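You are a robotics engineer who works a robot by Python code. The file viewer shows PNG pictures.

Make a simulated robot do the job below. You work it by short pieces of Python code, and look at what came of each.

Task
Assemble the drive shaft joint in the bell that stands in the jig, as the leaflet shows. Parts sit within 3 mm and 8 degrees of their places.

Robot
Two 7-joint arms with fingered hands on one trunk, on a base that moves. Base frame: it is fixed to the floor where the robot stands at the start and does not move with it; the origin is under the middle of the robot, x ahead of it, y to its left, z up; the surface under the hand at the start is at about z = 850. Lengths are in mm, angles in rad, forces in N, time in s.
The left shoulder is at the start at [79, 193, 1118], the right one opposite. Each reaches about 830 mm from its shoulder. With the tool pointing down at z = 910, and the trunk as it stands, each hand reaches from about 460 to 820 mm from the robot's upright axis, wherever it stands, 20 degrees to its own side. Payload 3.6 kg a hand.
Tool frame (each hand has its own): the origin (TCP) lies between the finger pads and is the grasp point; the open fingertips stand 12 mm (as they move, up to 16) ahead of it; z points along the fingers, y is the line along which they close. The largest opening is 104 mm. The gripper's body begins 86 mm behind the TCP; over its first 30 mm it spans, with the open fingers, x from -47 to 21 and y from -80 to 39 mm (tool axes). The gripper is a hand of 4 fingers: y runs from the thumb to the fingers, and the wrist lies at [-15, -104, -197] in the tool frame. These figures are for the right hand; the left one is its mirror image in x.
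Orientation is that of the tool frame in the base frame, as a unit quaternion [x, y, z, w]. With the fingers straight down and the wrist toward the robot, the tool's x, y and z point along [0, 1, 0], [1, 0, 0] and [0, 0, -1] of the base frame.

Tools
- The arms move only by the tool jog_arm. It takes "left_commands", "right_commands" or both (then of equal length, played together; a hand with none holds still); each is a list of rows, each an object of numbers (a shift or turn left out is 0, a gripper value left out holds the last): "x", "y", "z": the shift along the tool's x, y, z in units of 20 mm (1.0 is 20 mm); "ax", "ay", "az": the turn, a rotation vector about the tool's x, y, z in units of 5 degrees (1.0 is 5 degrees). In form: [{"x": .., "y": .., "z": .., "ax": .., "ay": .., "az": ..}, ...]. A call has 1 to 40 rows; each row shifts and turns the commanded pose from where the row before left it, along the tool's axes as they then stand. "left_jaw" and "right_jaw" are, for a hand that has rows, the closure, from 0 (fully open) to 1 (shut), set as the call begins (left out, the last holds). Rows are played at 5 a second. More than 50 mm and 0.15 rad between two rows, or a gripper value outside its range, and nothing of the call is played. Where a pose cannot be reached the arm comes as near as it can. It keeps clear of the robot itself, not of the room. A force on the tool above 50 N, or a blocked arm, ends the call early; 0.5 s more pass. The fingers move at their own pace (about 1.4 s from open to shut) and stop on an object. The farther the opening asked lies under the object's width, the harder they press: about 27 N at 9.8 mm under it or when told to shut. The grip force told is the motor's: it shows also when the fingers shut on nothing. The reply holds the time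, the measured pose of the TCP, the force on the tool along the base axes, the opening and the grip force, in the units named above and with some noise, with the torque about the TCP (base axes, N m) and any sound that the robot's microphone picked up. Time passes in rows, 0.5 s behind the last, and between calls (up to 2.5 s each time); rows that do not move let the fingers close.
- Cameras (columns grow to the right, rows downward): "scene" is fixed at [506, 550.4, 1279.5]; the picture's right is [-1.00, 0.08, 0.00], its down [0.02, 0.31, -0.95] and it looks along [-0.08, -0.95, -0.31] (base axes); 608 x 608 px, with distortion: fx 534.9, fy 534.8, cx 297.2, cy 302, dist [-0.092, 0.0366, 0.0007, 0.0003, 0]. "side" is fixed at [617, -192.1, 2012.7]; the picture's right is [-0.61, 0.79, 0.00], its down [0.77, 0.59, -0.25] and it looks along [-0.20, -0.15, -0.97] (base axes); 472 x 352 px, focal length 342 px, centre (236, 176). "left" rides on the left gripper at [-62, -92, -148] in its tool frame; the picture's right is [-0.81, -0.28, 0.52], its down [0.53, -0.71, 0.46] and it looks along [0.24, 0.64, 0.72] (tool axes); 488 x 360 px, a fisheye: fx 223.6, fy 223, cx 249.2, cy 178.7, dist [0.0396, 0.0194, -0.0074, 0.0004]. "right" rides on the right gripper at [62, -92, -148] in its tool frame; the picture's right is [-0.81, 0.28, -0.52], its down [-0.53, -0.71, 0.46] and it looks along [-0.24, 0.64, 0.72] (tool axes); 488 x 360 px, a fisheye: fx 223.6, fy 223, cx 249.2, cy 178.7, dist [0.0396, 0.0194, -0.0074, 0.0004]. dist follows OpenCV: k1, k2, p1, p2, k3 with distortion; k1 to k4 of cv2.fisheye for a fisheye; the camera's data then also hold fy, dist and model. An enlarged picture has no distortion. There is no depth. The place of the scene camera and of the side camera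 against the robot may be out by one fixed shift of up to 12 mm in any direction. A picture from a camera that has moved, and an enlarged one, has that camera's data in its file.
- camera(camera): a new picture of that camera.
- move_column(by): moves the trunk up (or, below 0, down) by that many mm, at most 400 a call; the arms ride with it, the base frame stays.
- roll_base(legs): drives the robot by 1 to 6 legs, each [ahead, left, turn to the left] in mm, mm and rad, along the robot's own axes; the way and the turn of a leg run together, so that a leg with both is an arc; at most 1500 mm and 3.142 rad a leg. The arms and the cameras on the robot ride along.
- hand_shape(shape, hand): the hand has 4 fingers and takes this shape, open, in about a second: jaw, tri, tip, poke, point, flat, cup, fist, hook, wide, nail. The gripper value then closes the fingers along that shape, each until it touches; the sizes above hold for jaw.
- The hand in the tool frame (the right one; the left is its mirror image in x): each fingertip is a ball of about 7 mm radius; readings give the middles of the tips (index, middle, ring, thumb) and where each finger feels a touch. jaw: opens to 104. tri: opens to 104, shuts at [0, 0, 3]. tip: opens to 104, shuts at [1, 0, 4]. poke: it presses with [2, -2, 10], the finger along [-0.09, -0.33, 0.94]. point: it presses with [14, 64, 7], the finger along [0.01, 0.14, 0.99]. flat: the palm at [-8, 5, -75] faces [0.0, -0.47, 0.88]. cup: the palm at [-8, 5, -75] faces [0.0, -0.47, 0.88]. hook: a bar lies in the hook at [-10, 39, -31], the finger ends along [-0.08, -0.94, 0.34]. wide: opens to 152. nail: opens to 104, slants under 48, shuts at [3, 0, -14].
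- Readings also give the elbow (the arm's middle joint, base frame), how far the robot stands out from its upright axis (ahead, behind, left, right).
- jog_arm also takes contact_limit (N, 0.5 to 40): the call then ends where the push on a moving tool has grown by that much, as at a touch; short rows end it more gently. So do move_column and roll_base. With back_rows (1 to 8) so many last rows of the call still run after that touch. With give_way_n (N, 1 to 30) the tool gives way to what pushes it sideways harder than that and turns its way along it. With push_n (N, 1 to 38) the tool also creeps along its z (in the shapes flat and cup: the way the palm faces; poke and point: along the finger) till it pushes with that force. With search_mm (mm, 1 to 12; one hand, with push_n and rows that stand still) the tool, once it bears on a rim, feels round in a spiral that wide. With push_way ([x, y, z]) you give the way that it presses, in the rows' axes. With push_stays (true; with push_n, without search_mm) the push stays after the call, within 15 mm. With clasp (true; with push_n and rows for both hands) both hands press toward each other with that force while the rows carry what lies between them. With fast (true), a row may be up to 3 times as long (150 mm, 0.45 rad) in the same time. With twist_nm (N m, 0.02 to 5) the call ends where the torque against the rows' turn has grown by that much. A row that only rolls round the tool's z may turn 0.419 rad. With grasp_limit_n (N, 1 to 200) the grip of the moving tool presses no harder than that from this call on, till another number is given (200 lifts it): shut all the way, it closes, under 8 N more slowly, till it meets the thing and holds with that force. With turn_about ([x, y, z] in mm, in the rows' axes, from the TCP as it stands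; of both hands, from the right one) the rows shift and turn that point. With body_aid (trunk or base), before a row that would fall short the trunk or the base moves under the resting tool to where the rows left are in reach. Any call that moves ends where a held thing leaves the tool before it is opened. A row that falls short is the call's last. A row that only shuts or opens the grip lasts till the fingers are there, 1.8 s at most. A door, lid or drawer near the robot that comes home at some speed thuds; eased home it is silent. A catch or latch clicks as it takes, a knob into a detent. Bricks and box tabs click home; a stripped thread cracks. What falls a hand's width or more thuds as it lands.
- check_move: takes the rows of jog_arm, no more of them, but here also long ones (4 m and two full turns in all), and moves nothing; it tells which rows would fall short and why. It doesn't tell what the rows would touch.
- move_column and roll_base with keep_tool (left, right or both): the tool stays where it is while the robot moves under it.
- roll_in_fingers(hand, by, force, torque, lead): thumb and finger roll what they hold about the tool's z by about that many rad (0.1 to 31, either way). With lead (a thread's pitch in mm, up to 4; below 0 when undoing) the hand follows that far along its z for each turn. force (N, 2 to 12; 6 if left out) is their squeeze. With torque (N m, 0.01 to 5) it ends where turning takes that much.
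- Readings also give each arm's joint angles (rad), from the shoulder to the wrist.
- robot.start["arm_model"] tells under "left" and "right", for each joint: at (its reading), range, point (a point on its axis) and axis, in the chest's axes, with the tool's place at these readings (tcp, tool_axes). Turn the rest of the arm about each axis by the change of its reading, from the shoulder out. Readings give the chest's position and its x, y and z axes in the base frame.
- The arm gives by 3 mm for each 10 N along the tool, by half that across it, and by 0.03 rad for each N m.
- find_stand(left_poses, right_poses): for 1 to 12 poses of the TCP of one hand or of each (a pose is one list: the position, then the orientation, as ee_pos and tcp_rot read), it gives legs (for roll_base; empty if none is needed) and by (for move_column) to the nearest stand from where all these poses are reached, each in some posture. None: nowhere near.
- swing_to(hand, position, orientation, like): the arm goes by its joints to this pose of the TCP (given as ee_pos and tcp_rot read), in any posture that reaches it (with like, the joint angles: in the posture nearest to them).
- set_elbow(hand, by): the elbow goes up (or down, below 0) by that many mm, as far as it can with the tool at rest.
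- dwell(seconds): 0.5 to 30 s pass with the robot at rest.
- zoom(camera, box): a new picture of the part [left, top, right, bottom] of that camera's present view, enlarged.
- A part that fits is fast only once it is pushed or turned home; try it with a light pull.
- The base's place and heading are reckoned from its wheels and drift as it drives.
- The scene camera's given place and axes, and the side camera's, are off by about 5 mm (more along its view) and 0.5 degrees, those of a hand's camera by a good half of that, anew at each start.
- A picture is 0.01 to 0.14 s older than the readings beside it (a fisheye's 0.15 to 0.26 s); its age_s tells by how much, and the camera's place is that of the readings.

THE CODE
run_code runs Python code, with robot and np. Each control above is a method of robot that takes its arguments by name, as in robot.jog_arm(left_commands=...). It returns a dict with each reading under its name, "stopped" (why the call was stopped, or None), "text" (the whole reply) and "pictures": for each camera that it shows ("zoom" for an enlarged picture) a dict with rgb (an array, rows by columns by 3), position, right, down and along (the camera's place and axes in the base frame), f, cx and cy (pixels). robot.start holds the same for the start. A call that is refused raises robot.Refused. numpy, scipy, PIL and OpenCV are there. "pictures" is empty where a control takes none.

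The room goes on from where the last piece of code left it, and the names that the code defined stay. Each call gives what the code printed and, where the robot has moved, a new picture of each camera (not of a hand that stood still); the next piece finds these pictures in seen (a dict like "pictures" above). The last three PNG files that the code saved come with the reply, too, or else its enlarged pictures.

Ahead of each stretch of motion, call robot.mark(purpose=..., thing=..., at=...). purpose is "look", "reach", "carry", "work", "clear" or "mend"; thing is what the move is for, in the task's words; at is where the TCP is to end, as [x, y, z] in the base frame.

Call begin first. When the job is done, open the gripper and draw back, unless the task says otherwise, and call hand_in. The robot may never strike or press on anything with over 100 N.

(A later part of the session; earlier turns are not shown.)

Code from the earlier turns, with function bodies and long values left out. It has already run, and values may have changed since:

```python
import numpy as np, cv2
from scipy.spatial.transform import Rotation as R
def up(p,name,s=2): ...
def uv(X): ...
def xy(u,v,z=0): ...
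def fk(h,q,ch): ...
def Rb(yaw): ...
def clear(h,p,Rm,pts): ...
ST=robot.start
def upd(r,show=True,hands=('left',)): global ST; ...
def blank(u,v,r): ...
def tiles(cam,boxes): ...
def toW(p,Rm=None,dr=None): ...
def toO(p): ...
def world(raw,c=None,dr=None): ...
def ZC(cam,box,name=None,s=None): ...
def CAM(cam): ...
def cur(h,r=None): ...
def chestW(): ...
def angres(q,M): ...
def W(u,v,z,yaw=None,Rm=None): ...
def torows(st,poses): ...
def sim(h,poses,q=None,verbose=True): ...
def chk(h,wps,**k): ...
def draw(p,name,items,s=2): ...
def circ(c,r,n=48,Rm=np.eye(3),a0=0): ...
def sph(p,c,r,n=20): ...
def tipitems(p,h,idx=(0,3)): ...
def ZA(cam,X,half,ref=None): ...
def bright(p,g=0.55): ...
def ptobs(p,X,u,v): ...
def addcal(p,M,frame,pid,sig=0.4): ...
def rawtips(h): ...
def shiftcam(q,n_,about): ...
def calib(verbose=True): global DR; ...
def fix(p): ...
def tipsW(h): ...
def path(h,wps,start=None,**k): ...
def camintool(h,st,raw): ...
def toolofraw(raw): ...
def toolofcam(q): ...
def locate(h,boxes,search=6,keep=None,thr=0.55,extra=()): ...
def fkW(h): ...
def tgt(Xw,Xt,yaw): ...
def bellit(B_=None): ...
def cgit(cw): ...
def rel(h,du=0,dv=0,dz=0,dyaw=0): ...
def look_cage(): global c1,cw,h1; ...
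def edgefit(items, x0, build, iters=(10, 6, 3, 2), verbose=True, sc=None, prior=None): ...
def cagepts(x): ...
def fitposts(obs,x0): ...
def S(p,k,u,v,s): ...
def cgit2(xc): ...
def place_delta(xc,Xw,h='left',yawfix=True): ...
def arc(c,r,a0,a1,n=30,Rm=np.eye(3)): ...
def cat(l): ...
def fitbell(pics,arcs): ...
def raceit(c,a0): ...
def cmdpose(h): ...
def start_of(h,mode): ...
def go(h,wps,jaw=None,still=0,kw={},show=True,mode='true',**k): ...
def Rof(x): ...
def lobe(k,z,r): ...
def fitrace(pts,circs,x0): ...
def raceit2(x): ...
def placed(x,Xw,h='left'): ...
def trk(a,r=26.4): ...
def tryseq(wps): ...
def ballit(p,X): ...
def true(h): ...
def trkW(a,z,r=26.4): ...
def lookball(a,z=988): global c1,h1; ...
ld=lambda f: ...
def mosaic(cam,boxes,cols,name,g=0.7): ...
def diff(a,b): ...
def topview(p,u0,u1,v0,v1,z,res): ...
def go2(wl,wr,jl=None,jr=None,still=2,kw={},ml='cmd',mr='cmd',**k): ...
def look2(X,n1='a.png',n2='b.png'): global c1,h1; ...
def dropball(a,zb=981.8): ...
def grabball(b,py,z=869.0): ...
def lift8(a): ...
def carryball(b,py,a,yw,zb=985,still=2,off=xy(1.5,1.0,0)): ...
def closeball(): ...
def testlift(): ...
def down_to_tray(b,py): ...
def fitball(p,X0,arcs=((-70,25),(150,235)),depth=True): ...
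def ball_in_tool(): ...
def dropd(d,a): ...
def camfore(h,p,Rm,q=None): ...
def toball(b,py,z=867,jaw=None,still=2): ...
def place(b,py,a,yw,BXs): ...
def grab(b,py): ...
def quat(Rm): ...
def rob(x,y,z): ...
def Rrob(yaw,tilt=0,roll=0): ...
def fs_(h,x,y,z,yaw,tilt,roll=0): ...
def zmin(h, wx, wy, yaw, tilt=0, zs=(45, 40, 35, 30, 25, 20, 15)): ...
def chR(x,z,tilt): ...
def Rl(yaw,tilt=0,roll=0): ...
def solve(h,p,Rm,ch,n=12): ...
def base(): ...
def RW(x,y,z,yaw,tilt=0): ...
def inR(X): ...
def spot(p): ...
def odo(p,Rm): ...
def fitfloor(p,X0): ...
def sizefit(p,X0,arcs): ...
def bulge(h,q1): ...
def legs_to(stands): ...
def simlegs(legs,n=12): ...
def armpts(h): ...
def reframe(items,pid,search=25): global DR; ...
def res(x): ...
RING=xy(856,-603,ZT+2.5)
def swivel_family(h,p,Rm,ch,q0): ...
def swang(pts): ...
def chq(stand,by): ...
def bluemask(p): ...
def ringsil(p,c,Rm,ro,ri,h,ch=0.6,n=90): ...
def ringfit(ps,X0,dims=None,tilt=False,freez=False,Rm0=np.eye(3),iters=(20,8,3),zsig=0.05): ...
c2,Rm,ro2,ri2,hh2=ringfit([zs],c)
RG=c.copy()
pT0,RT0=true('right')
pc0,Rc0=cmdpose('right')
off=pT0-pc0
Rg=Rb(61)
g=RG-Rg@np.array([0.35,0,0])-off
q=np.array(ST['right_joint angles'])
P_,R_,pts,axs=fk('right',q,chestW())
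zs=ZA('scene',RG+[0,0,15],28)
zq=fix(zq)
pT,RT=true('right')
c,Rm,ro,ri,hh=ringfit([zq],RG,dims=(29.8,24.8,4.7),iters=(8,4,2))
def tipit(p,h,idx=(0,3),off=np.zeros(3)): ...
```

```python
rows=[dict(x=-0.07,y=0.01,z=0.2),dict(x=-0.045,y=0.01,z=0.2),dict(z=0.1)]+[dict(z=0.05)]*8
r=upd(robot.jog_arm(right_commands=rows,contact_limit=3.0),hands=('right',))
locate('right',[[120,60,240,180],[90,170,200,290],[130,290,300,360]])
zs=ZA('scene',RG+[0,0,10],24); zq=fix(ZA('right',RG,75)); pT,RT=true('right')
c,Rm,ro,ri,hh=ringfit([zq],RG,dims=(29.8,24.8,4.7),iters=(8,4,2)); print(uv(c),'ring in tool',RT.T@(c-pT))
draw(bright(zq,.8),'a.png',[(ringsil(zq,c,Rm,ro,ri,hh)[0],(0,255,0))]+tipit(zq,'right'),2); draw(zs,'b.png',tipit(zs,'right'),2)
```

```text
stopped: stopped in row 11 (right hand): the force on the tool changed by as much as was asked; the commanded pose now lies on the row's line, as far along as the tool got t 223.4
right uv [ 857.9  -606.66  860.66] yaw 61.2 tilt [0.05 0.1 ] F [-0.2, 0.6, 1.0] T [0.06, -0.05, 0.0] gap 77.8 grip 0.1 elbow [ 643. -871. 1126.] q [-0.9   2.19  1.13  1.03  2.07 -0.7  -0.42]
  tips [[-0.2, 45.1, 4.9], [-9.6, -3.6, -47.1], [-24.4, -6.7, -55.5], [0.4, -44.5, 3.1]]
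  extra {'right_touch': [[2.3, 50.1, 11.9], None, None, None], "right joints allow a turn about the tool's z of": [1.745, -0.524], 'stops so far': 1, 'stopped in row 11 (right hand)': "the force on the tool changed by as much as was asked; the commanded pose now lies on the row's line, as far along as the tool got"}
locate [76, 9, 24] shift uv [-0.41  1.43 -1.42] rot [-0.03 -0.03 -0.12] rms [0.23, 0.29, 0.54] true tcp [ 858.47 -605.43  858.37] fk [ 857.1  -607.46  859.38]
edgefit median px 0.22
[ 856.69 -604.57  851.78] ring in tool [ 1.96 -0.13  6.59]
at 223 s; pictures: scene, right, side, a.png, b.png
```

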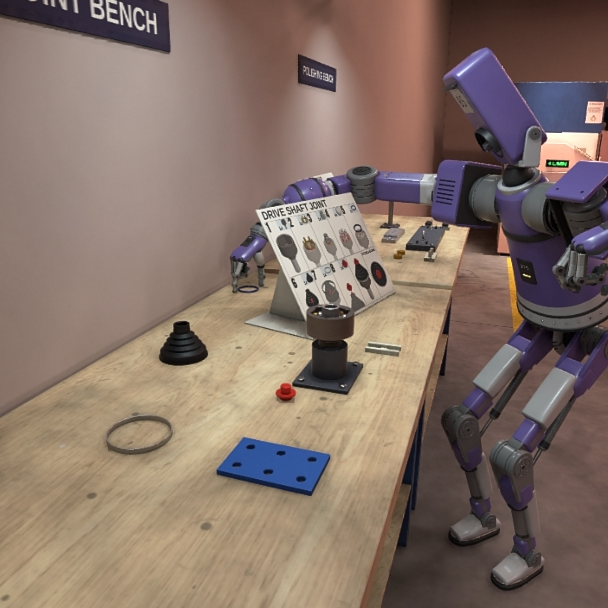

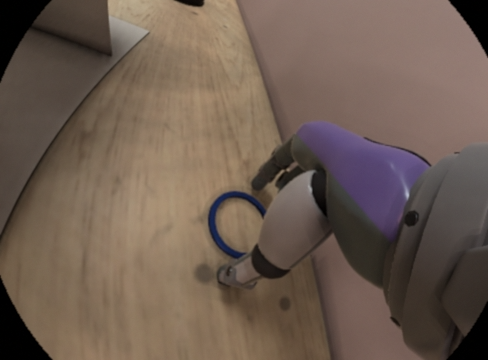

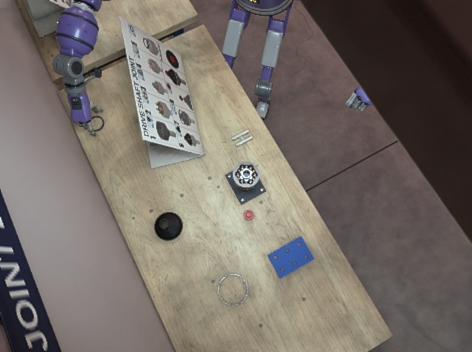

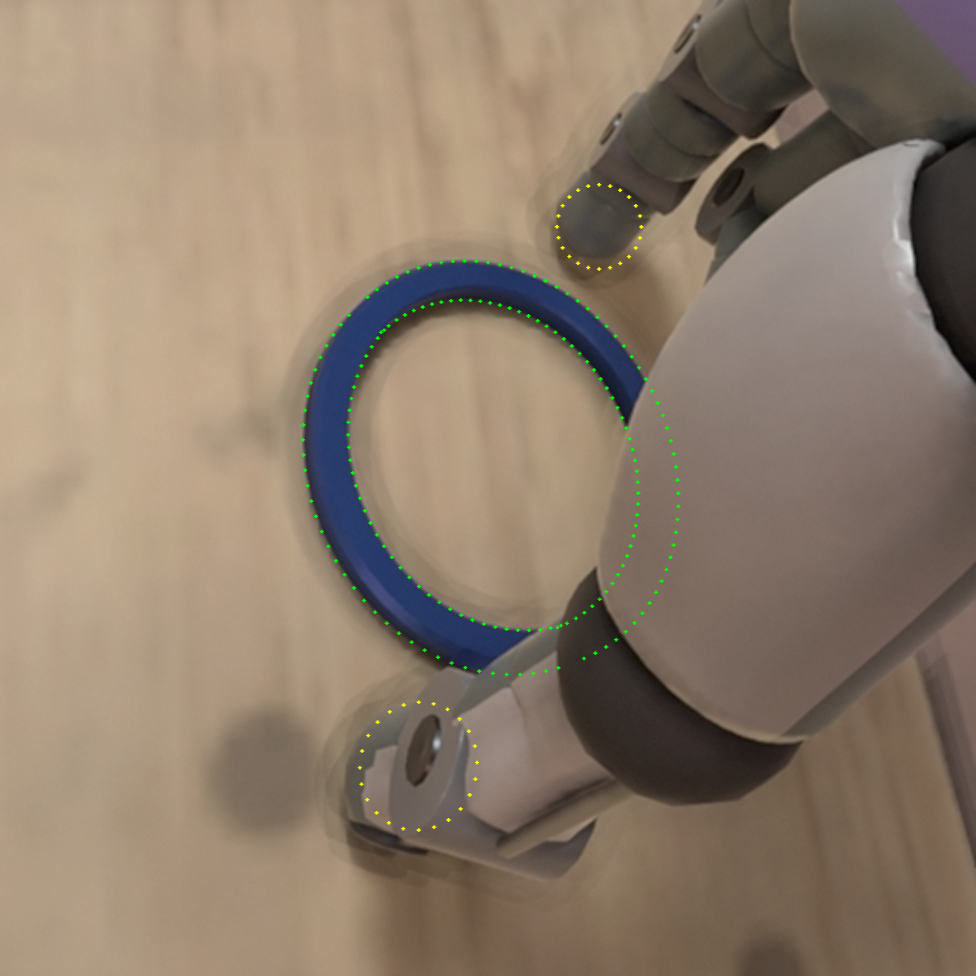

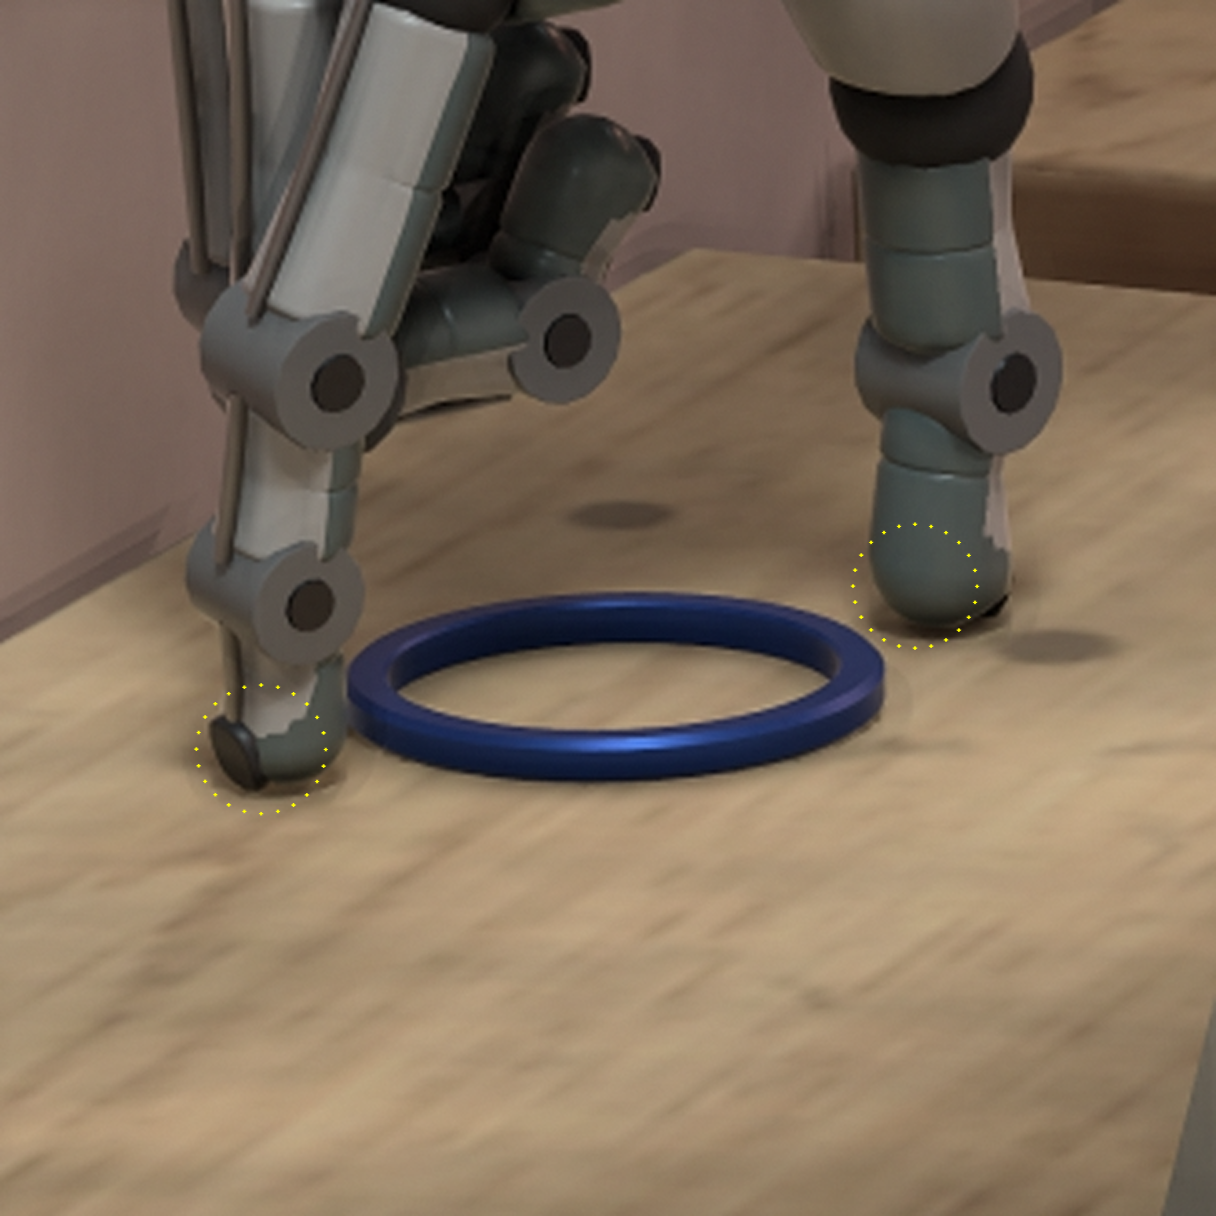

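```python
TOFFR=np.array([1.5,-1.8,-2.9])
r=upd(robot.jog_arm(right_commands=[dict(ax=-0.22,y=0.06,z=0.03)]+[dict(x=0)]*4,right_jaw=0.5,grasp_limit_n=6.,push_n=2.5),hands=('right',))
zs=ZA('scene',RG+[0,0,10],24); up(zs,'b.png',2); zq=ZA('right',RG,75); up(bright(zq,.8),'a.png',1)
```

```text
stopped: None t 224.9
right uv [ 858.61 -605.04  855.86] yaw 61.2 tilt [0.77 0.51] F [0.1, 0.7, 0.5] T [-0.02, -0.02, 0.0] gap 52.8 grip 0.0 elbow [ 643. -871. 1124.] q [-0.91  2.19  1.14  1.03  2.07 -0.68 -0.42]
  tips [[0.9, 29.6, -10.9], [-9.7, -3.7, -49.9], [-24.8, -7.3, -57.7], [0.0, -30.6, -10.7]]
  extra {'left_mean force': [0.08, 0.13, 0.03], 'right_mean force': [0.0, 0.03, 0.13], "right joints allow a turn about the tool's z of": [0.175, -0.524], 'stops so far': 1}
at 225 s; pictures: scene, right, side, b.png, a.png
```

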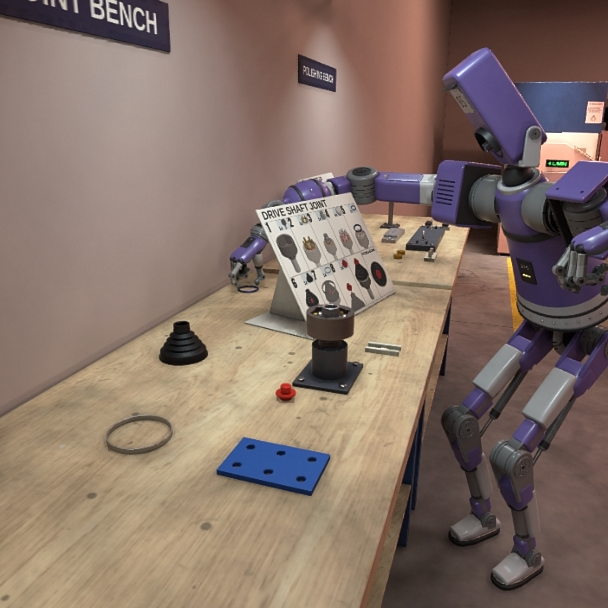

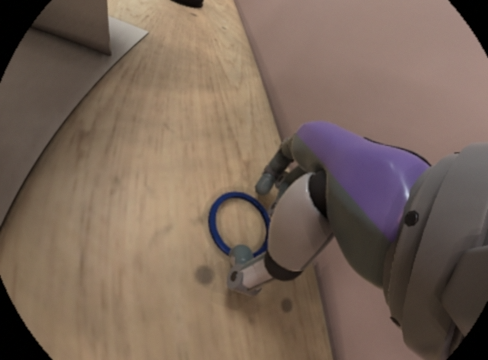

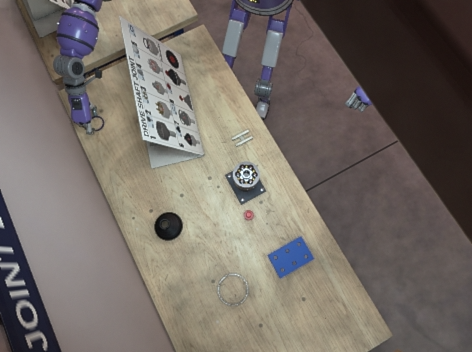

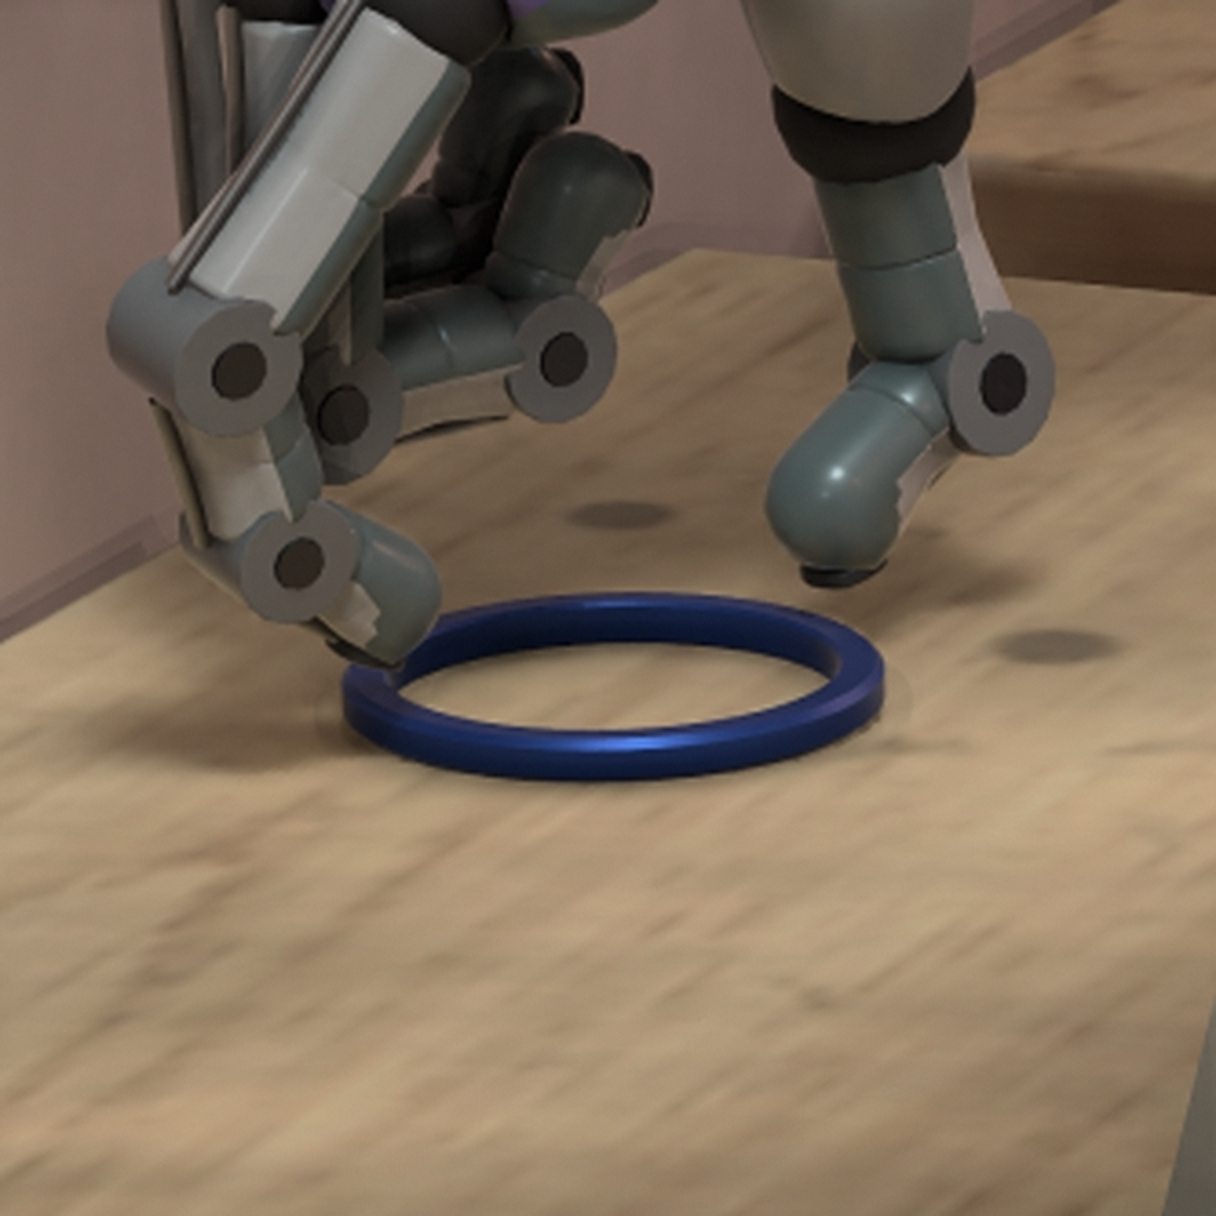

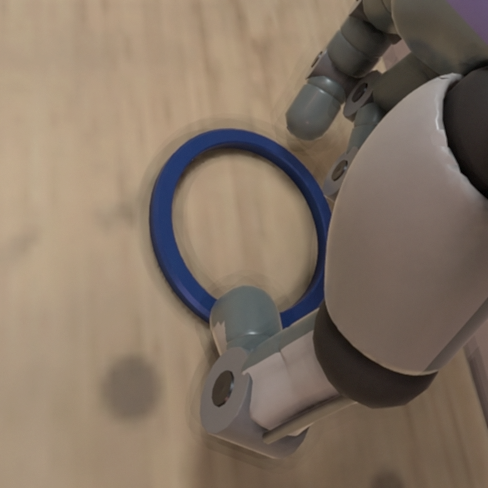

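```python
robot.mark(purpose='mend',thing='blue ring',at=[float(c) for c in toO(RG+[0,0,8])])
r=upd(robot.jog_arm(right_commands=[dict(z=-0.3),dict(z=-0.3)]),show=False)
r=upd(robot.hand_shape(shape='tri',hand='right'),hands=('right',))
r=upd(robot.jog_arm(right_commands=[dict(z=0.08),dict(z=0.08),dict(x=0),dict(x=0)],right_jaw=0.30),hands=('right',))
locate('right',[[120,60,240,180],[90,170,200,290],[130,290,300,360]])
zs=ZA('scene',RG+[0,0,10],24); zq=fix(ZA('right',RG,75)); pT,RT=true('right')
c,Rm,ro,ri,hh=ringfit([zq],RG,dims=(29.8,24.8,4.7),iters=(8,4,2)); print(uv(c),'ring in tool',RT.T@(c-pT)-TOFFR)
draw(bright(zq,.8),'a.png',[(ringsil(zq,c,Rm,ro,ri,hh)[0],(0,255,0))]+tipit(zq,'right',(0,1,3),TOFFR),2); draw(zs,'b.png',tipit(zs,'right',(0,1,3),TOFFR),2)
```

```text
stopped: None t 226.7
right uv [ 858.28 -604.53  868.56] yaw 61.2 tilt [0.77 0.51] F [0.6, -0.1, -0.2] T [0.02, -0.03, -0.02] gap 93.1 grip 0.0 elbow [ 643. -870. 1126.] q [-0.88  2.18  1.13  1.04  2.06 -0.7  -0.41]
  tips [[7.6, 57.7, 3.5], [-9.7, 51.0, 4.1], [-24.6, -7.9, -55.8], [-0.1, -58.0, 2.4]]
  extra {'stops so far': 1}
stopped: None t 228.1
right uv [ 859.83 -604.83  865.06] yaw 61.2 tilt [0.77 0.51] F [-0.4, 0.3, -0.4] T [-0.01, 0.02, -0.01] gap 77.9 grip 1.4 elbow [ 640. -870. 1124.] q [-0.88  2.18  1.13  1.04  2.07 -0.7  -0.41]
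  tips [[7.9, 44.5, 3.5], [-8.1, 43.3, 3.3], [-24.6, -7.9, -55.8], [0.8, -45.6, 2.6]]
  extra {'left_mean force': [0.13, -0.22, 0.01], 'right_mean force': [-0.11, 0.15, -0.02], "right joints allow a turn about the tool's z of": [1.745, -0.524], 'stops so far': 1}
locate [81, 7, 25] shift uv [-0.95  0.82  0.15] rot [ 0.08 -0.02 -0.1 ] rms [0.22, 0.21, 0.31] true tcp [ 859.15 -604.39  864.13] fk [ 858.45 -606.    865.32]
edgefit median px 0.23
[ 856.76 -604.51  851.79] ring in tool [ 0.55  0.32 15.21]
at 228 s; pictures: scene, right, side, a.png, b.png
```

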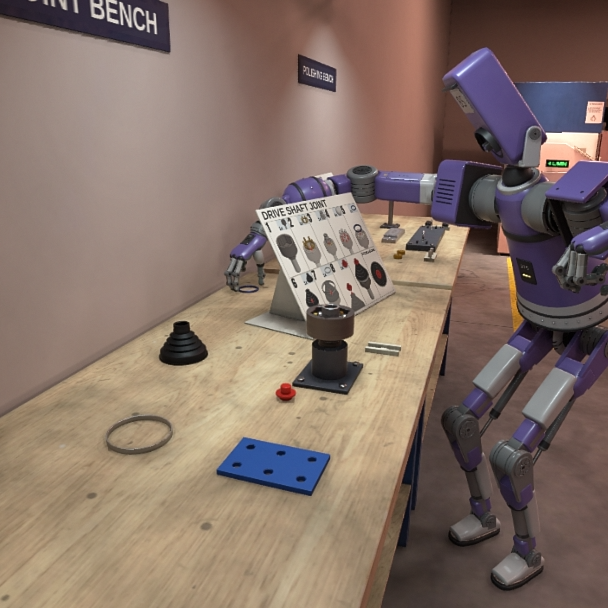

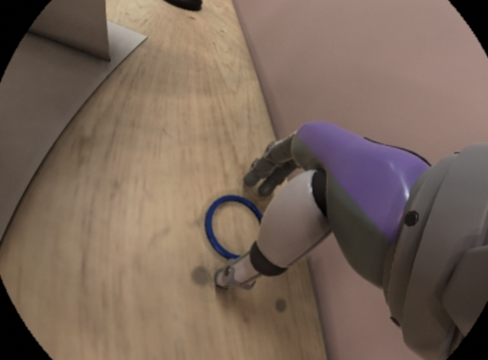

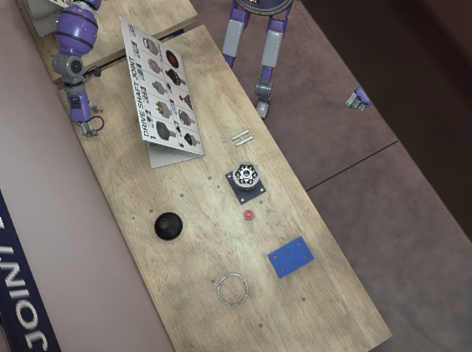

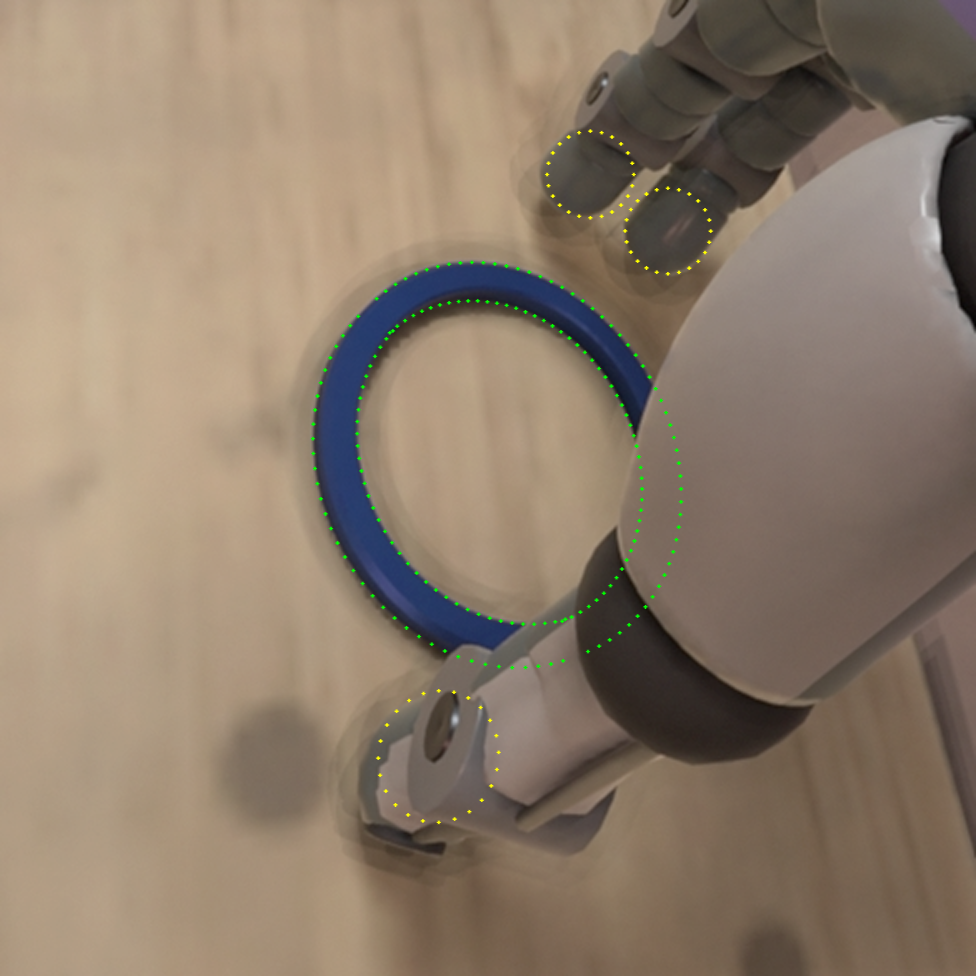

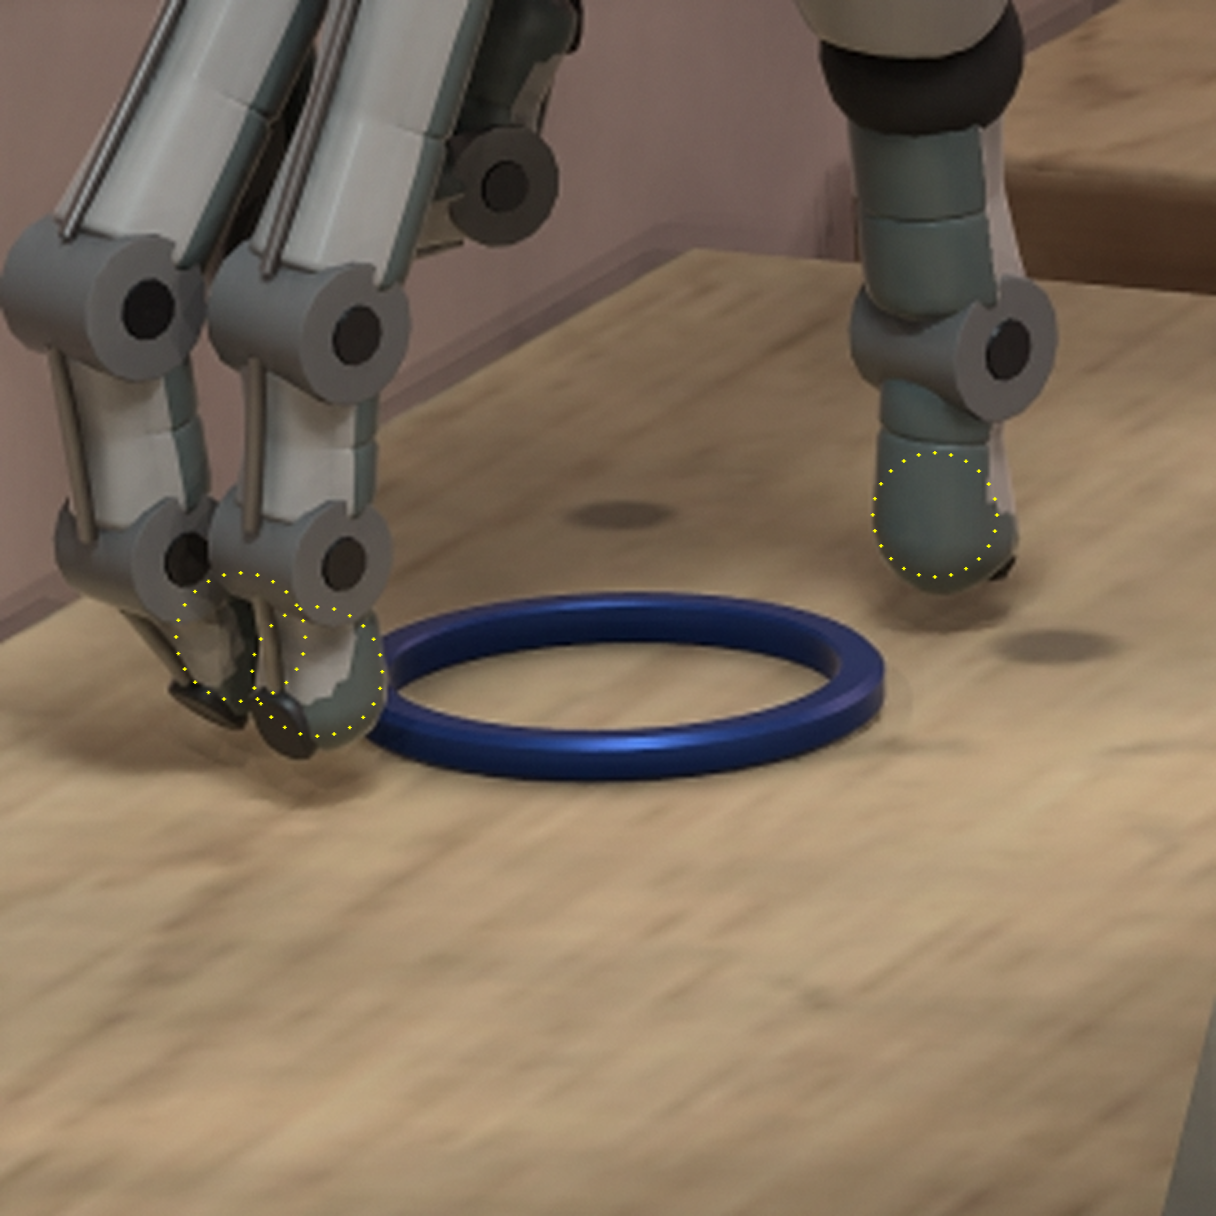

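```python
r=upd(robot.jog_arm(right_commands=[dict(z=0.12),dict(z=0.08)]+[dict(z=0.05)]*6,contact_limit=3.0),hands=('right',))
r=upd(robot.jog_arm(right_commands=[dict(x=0)]*5,right_jaw=0.54,grasp_limit_n=6.,push_n=3.),hands=('right',))
zs=ZA('scene',RG+[0,0,10],24); up(zs,'b.png',2); zq=ZA('right',RG,75); up(bright(zq,.8),'a.png',2)
```

```text
stopped: stopped in row 6 (right hand): the force on the tool changed by as much as was asked; the commanded pose now lies on the row's line, as far along as the tool got t 229.8
right uv [ 857.76 -605.08  859.96] yaw 61.2 tilt [0.77 0.51] F [-0.3, -0.9, -0.3] T [0.02, 0.0, -0.02] gap 72.9 grip 0.0 elbow [ 642. -871. 1125.] q [-0.9   2.18  1.13  1.03  2.07 -0.69 -0.42]
  tips [[8.0, 42.9, 3.8], [-8.1, 43.3, 3.3], [-25.1, -7.5, -54.7], [0.1, -45.0, 3.1]]
  extra {"right joints allow a turn about the tool's z of": [0.175, -0.524], 'stops so far': 1, 'stopped in row 6 (right hand)': "the force on the tool changed by as much as was asked; the commanded pose now lies on the row's line, as far along as the tool got"}
stopped: None t 232.3
right uv [ 858.88 -605.14  862.86] yaw 61.1 tilt [0.87 0.72] F [0.6, 0.9, 2.5] T [0.01, -0.01, 0.0] gap 47.5 grip 0.7 elbow [ 643. -871. 1124.] q [-0.89  2.18  1.13  1.04  2.07 -0.69 -0.42]
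  tips [[9.1, 31.2, 4.3], [-8.9, 32.4, 4.0], [-24.8, -6.7, -57.3], [-0.1, -31.4, 3.3]]
  extra {'left_mean force': [0.0, 0.33, -0.11], 'right_mean force': [0.46, 0.3, 3.68], 'right_touch': [[8.1, 28.5, 10.2], [-7.0, 28.5, 10.3], None, [0.0, -28.2, 9.6]], "right joints allow a turn about the tool's z of": [0.175, -0.524], 'stops so far': 1}
at 232 s; pictures: scene, right, side, b.png, a.png
```

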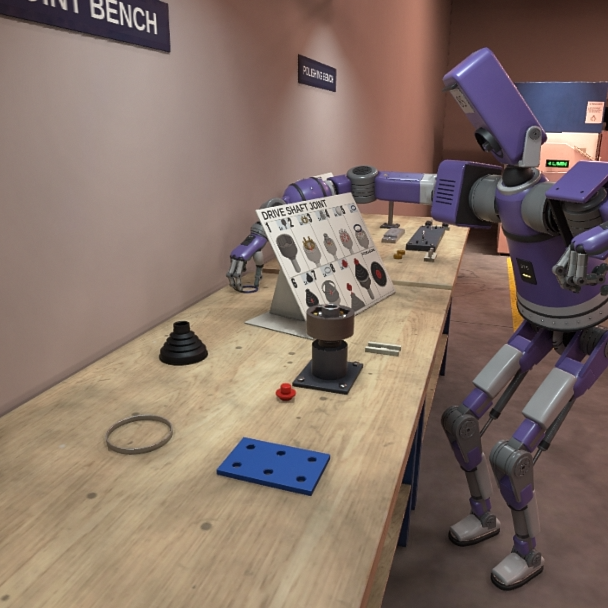

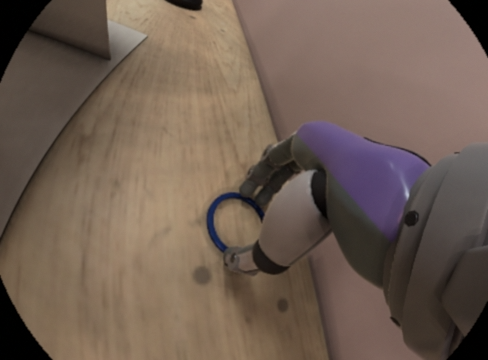

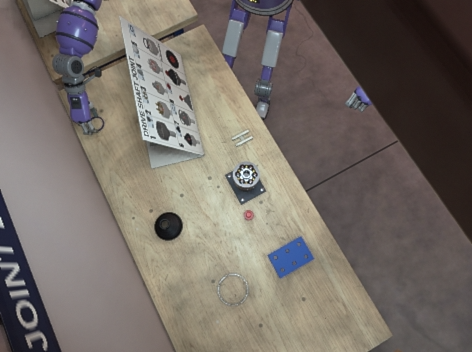

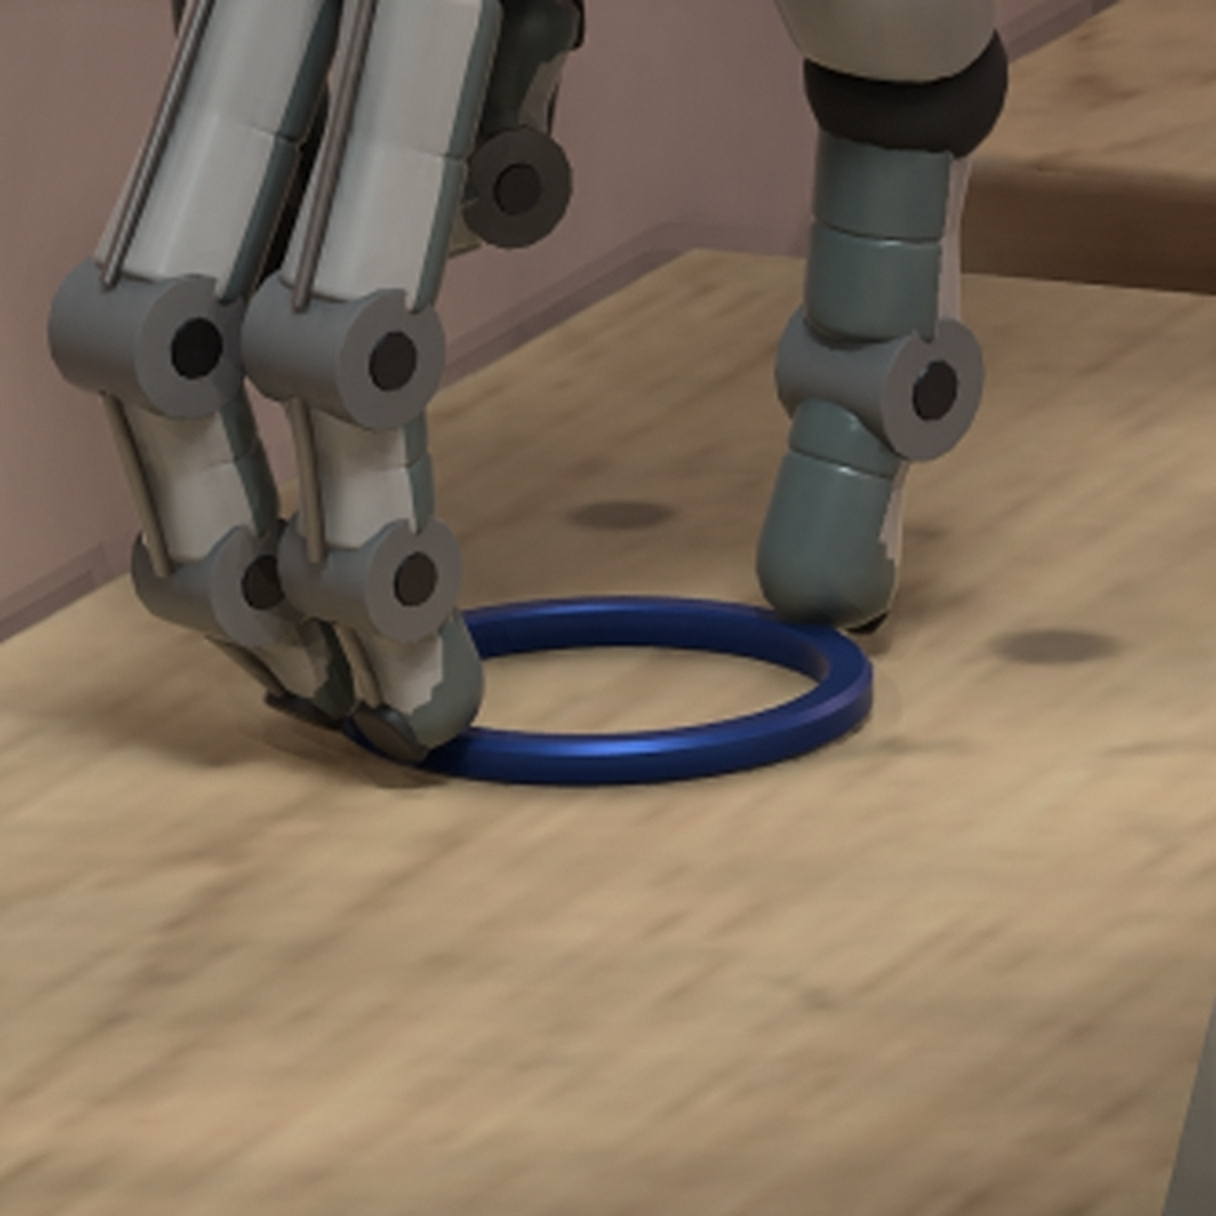

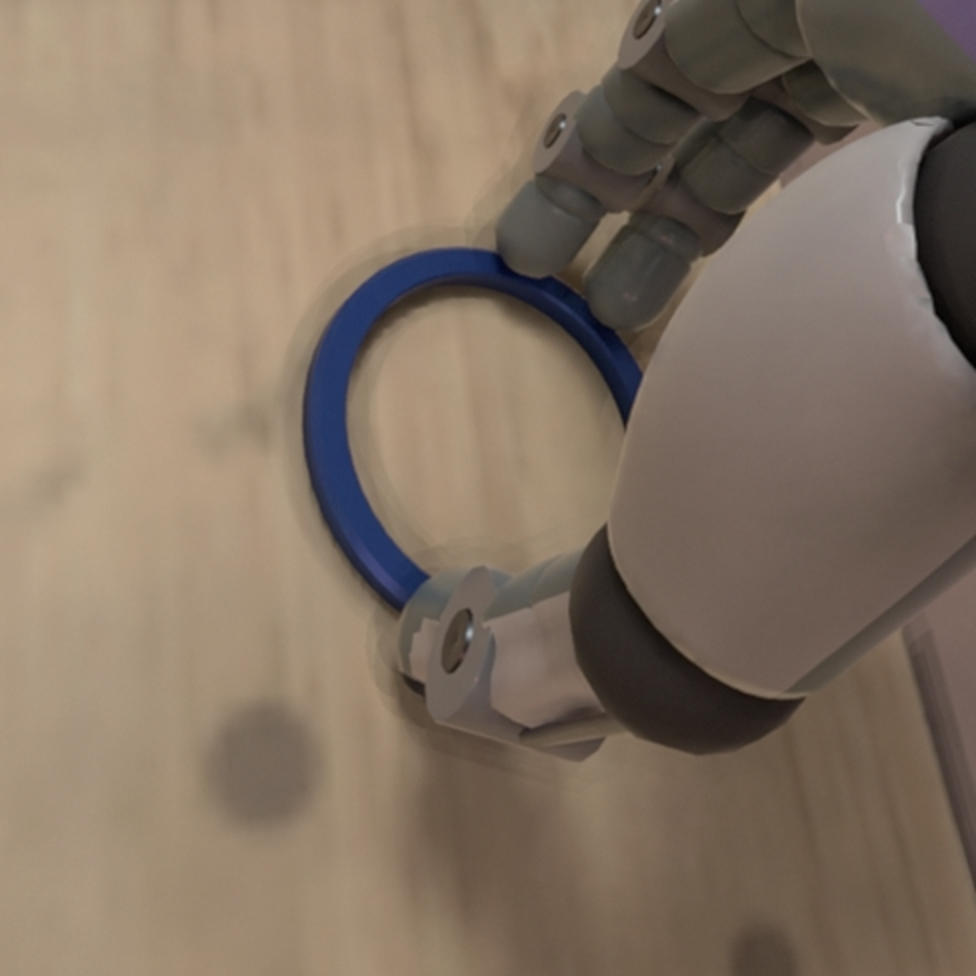

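```python
print(uv(cmdpose('right')[0]))
r=upd(robot.jog_arm(right_commands=[dict(z=-0.06),dict(x=0),dict(x=0)],right_jaw=0.34),hands=('right',))
pc,Rc_=cmdpose('right'); print(uv(pc))
r=upd(robot.jog_arm(right_commands=[dict(z=0.12),dict(z=0.1),dict(z=0.06),dict(z=0.05)]+[dict(x=0)]*3),hands=('right',))
zs=ZA('scene',RG+[0,0,10],24); up(zs,'b.png',2)
```

```text
[ 858.89 -605.47  861.54]
stopped: None t 233.3
right uv [ 858.67 -605.67  862.36] yaw 61.2 tilt [0.77 0.51] F [-0.4, -0.2, 0.7] T [0.0, -0.03, 0.01] gap 68.1 grip 0.2 elbow [ 643. -871. 1124.] q [-0.89  2.18  1.13  1.04  2.07 -0.69 -0.42]
  tips [[8.5, 40.8, 4.2], [-9.2, 40.9, 3.7], [-24.6, -6.7, -56.3], [0.0, -41.6, 3.3]]
  extra {'left_mean force': [-0.02, -0.1, -0.26], 'right_mean force': [-0.04, -0.17, 0.01], "right joints allow a turn about the tool's z of": [1.745, -0.524], 'stops so far': 1}
[ 858.79 -605.33  862.4 ]
stopped: None t 235.1
right uv [ 858.21 -605.11  860.26] yaw 61.1 tilt [0.51 0.26] F [-0.6, -0.5, 6.1] T [-0.13, 0.19, 0.04] gap 70.3 grip 0.1 elbow [ 643. -870. 1120.] q [-0.9   2.19  1.13  1.03  2.07 -0.7  -0.42]
  tips [[8.5, 40.8, 4.2], [-9.0, 40.8, 4.1], [-24.6, -6.7, -56.3], [0.1, -42.9, 2.5]]
  extra {'left_mean force': [0.02, 0.15, 0.05], 'right_mean force': [-0.14, -0.52, 6.22], 'right_touch': [None, [-13.1, 41.7, 11.0], None, [3.3, -48.0, 11.1]], "right joints allow a turn about the tool's z of": [0.175, -0.524], 'stops so far': 1}
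at 235 s; pictures: scene, right, side, b.png
```

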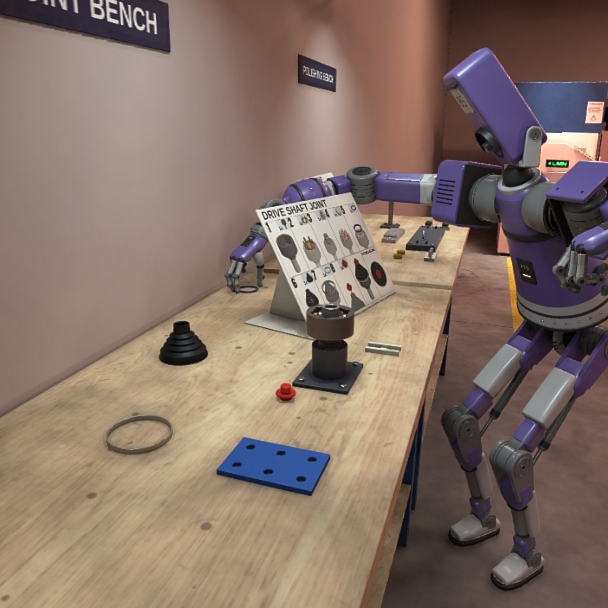

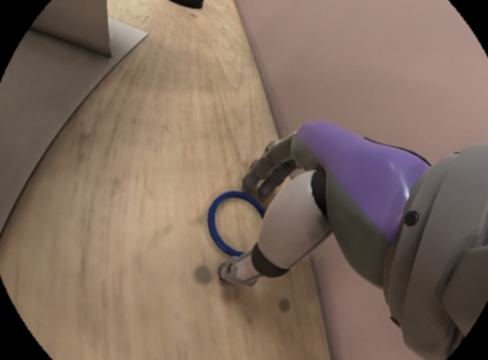

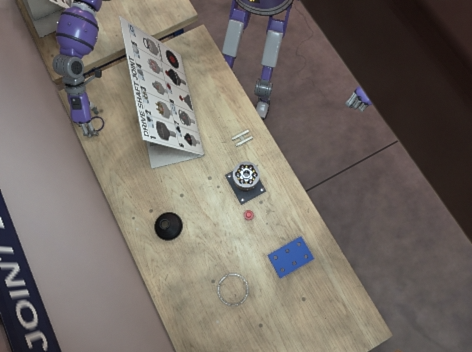

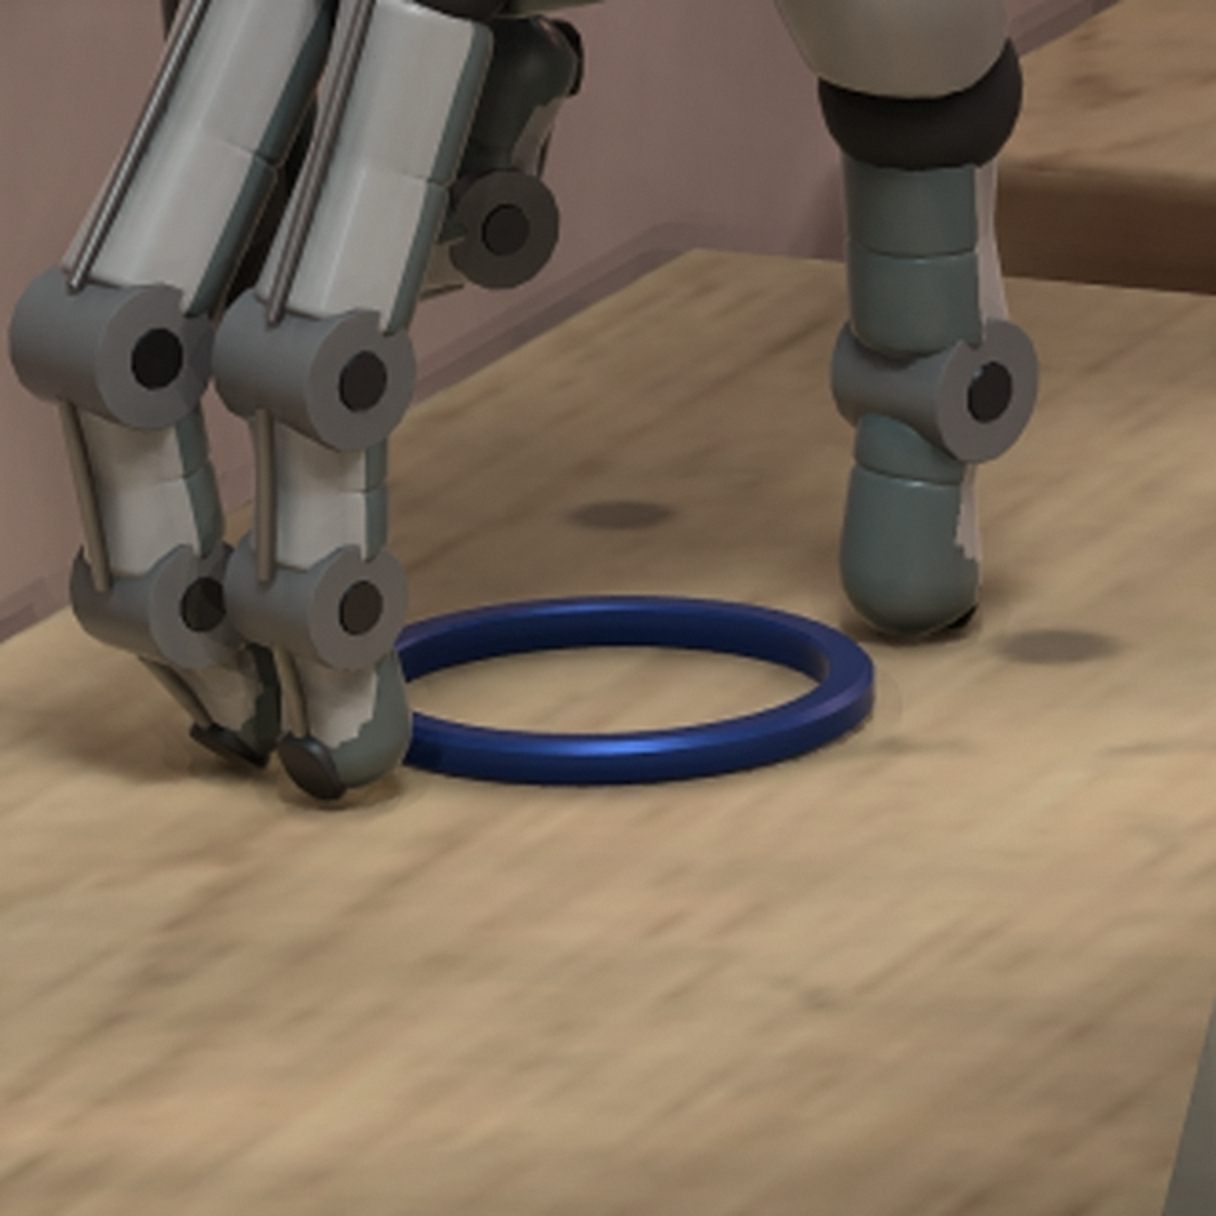

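```python
r=upd(robot.jog_arm(right_commands=[dict(x=0)]*5,right_jaw=0.49,grasp_limit_n=5.),hands=('right',))
zs=ZA('scene',RG+[0,0,10],24); up(zs,'b.png',2); zq=ZA('right',RG,75); up(bright(zq,.8),'a.png',2)
```

```text
stopped: stopped in row 5 (right hand): the held thing left the tool; the commanded pose is now the measured one t 236.9
right uv [ 858.91 -604.47  861.56] yaw 61.2 tilt [0.41 0.31] F [-0.8, -0.4, 3.2] T [-0.01, -0.05, 0.04] gap 50.3 grip 5.1 elbow [ 641. -867. 1128.] q [-0.9   2.19  1.13  1.03  2.07 -0.7  -0.42]
  tips [[8.5, 29.5, 4.0], [-8.7, 30.4, 2.3], [-24.4, -6.3, -61.3], [0.2, -35.8, 2.7]]
  extra {'left_mean force': [0.1, -0.17, 0.18], 'right_mean force': [-0.9, -1.23, 6.42], 'right_touch': [[7.9, 26.2, 7.5], [-7.4, 25.4, 8.0], None, [0.2, -29.6, 6.9]], "right joints allow a turn about the tool's z of": [1.745, -0.524], 'stops so far': 1, 'stopped in row 5 (right hand)': 'the held thing left the tool; the commanded pose is now the measured one'}
at 237 s; pictures: scene, right, side, b.png, a.png
```

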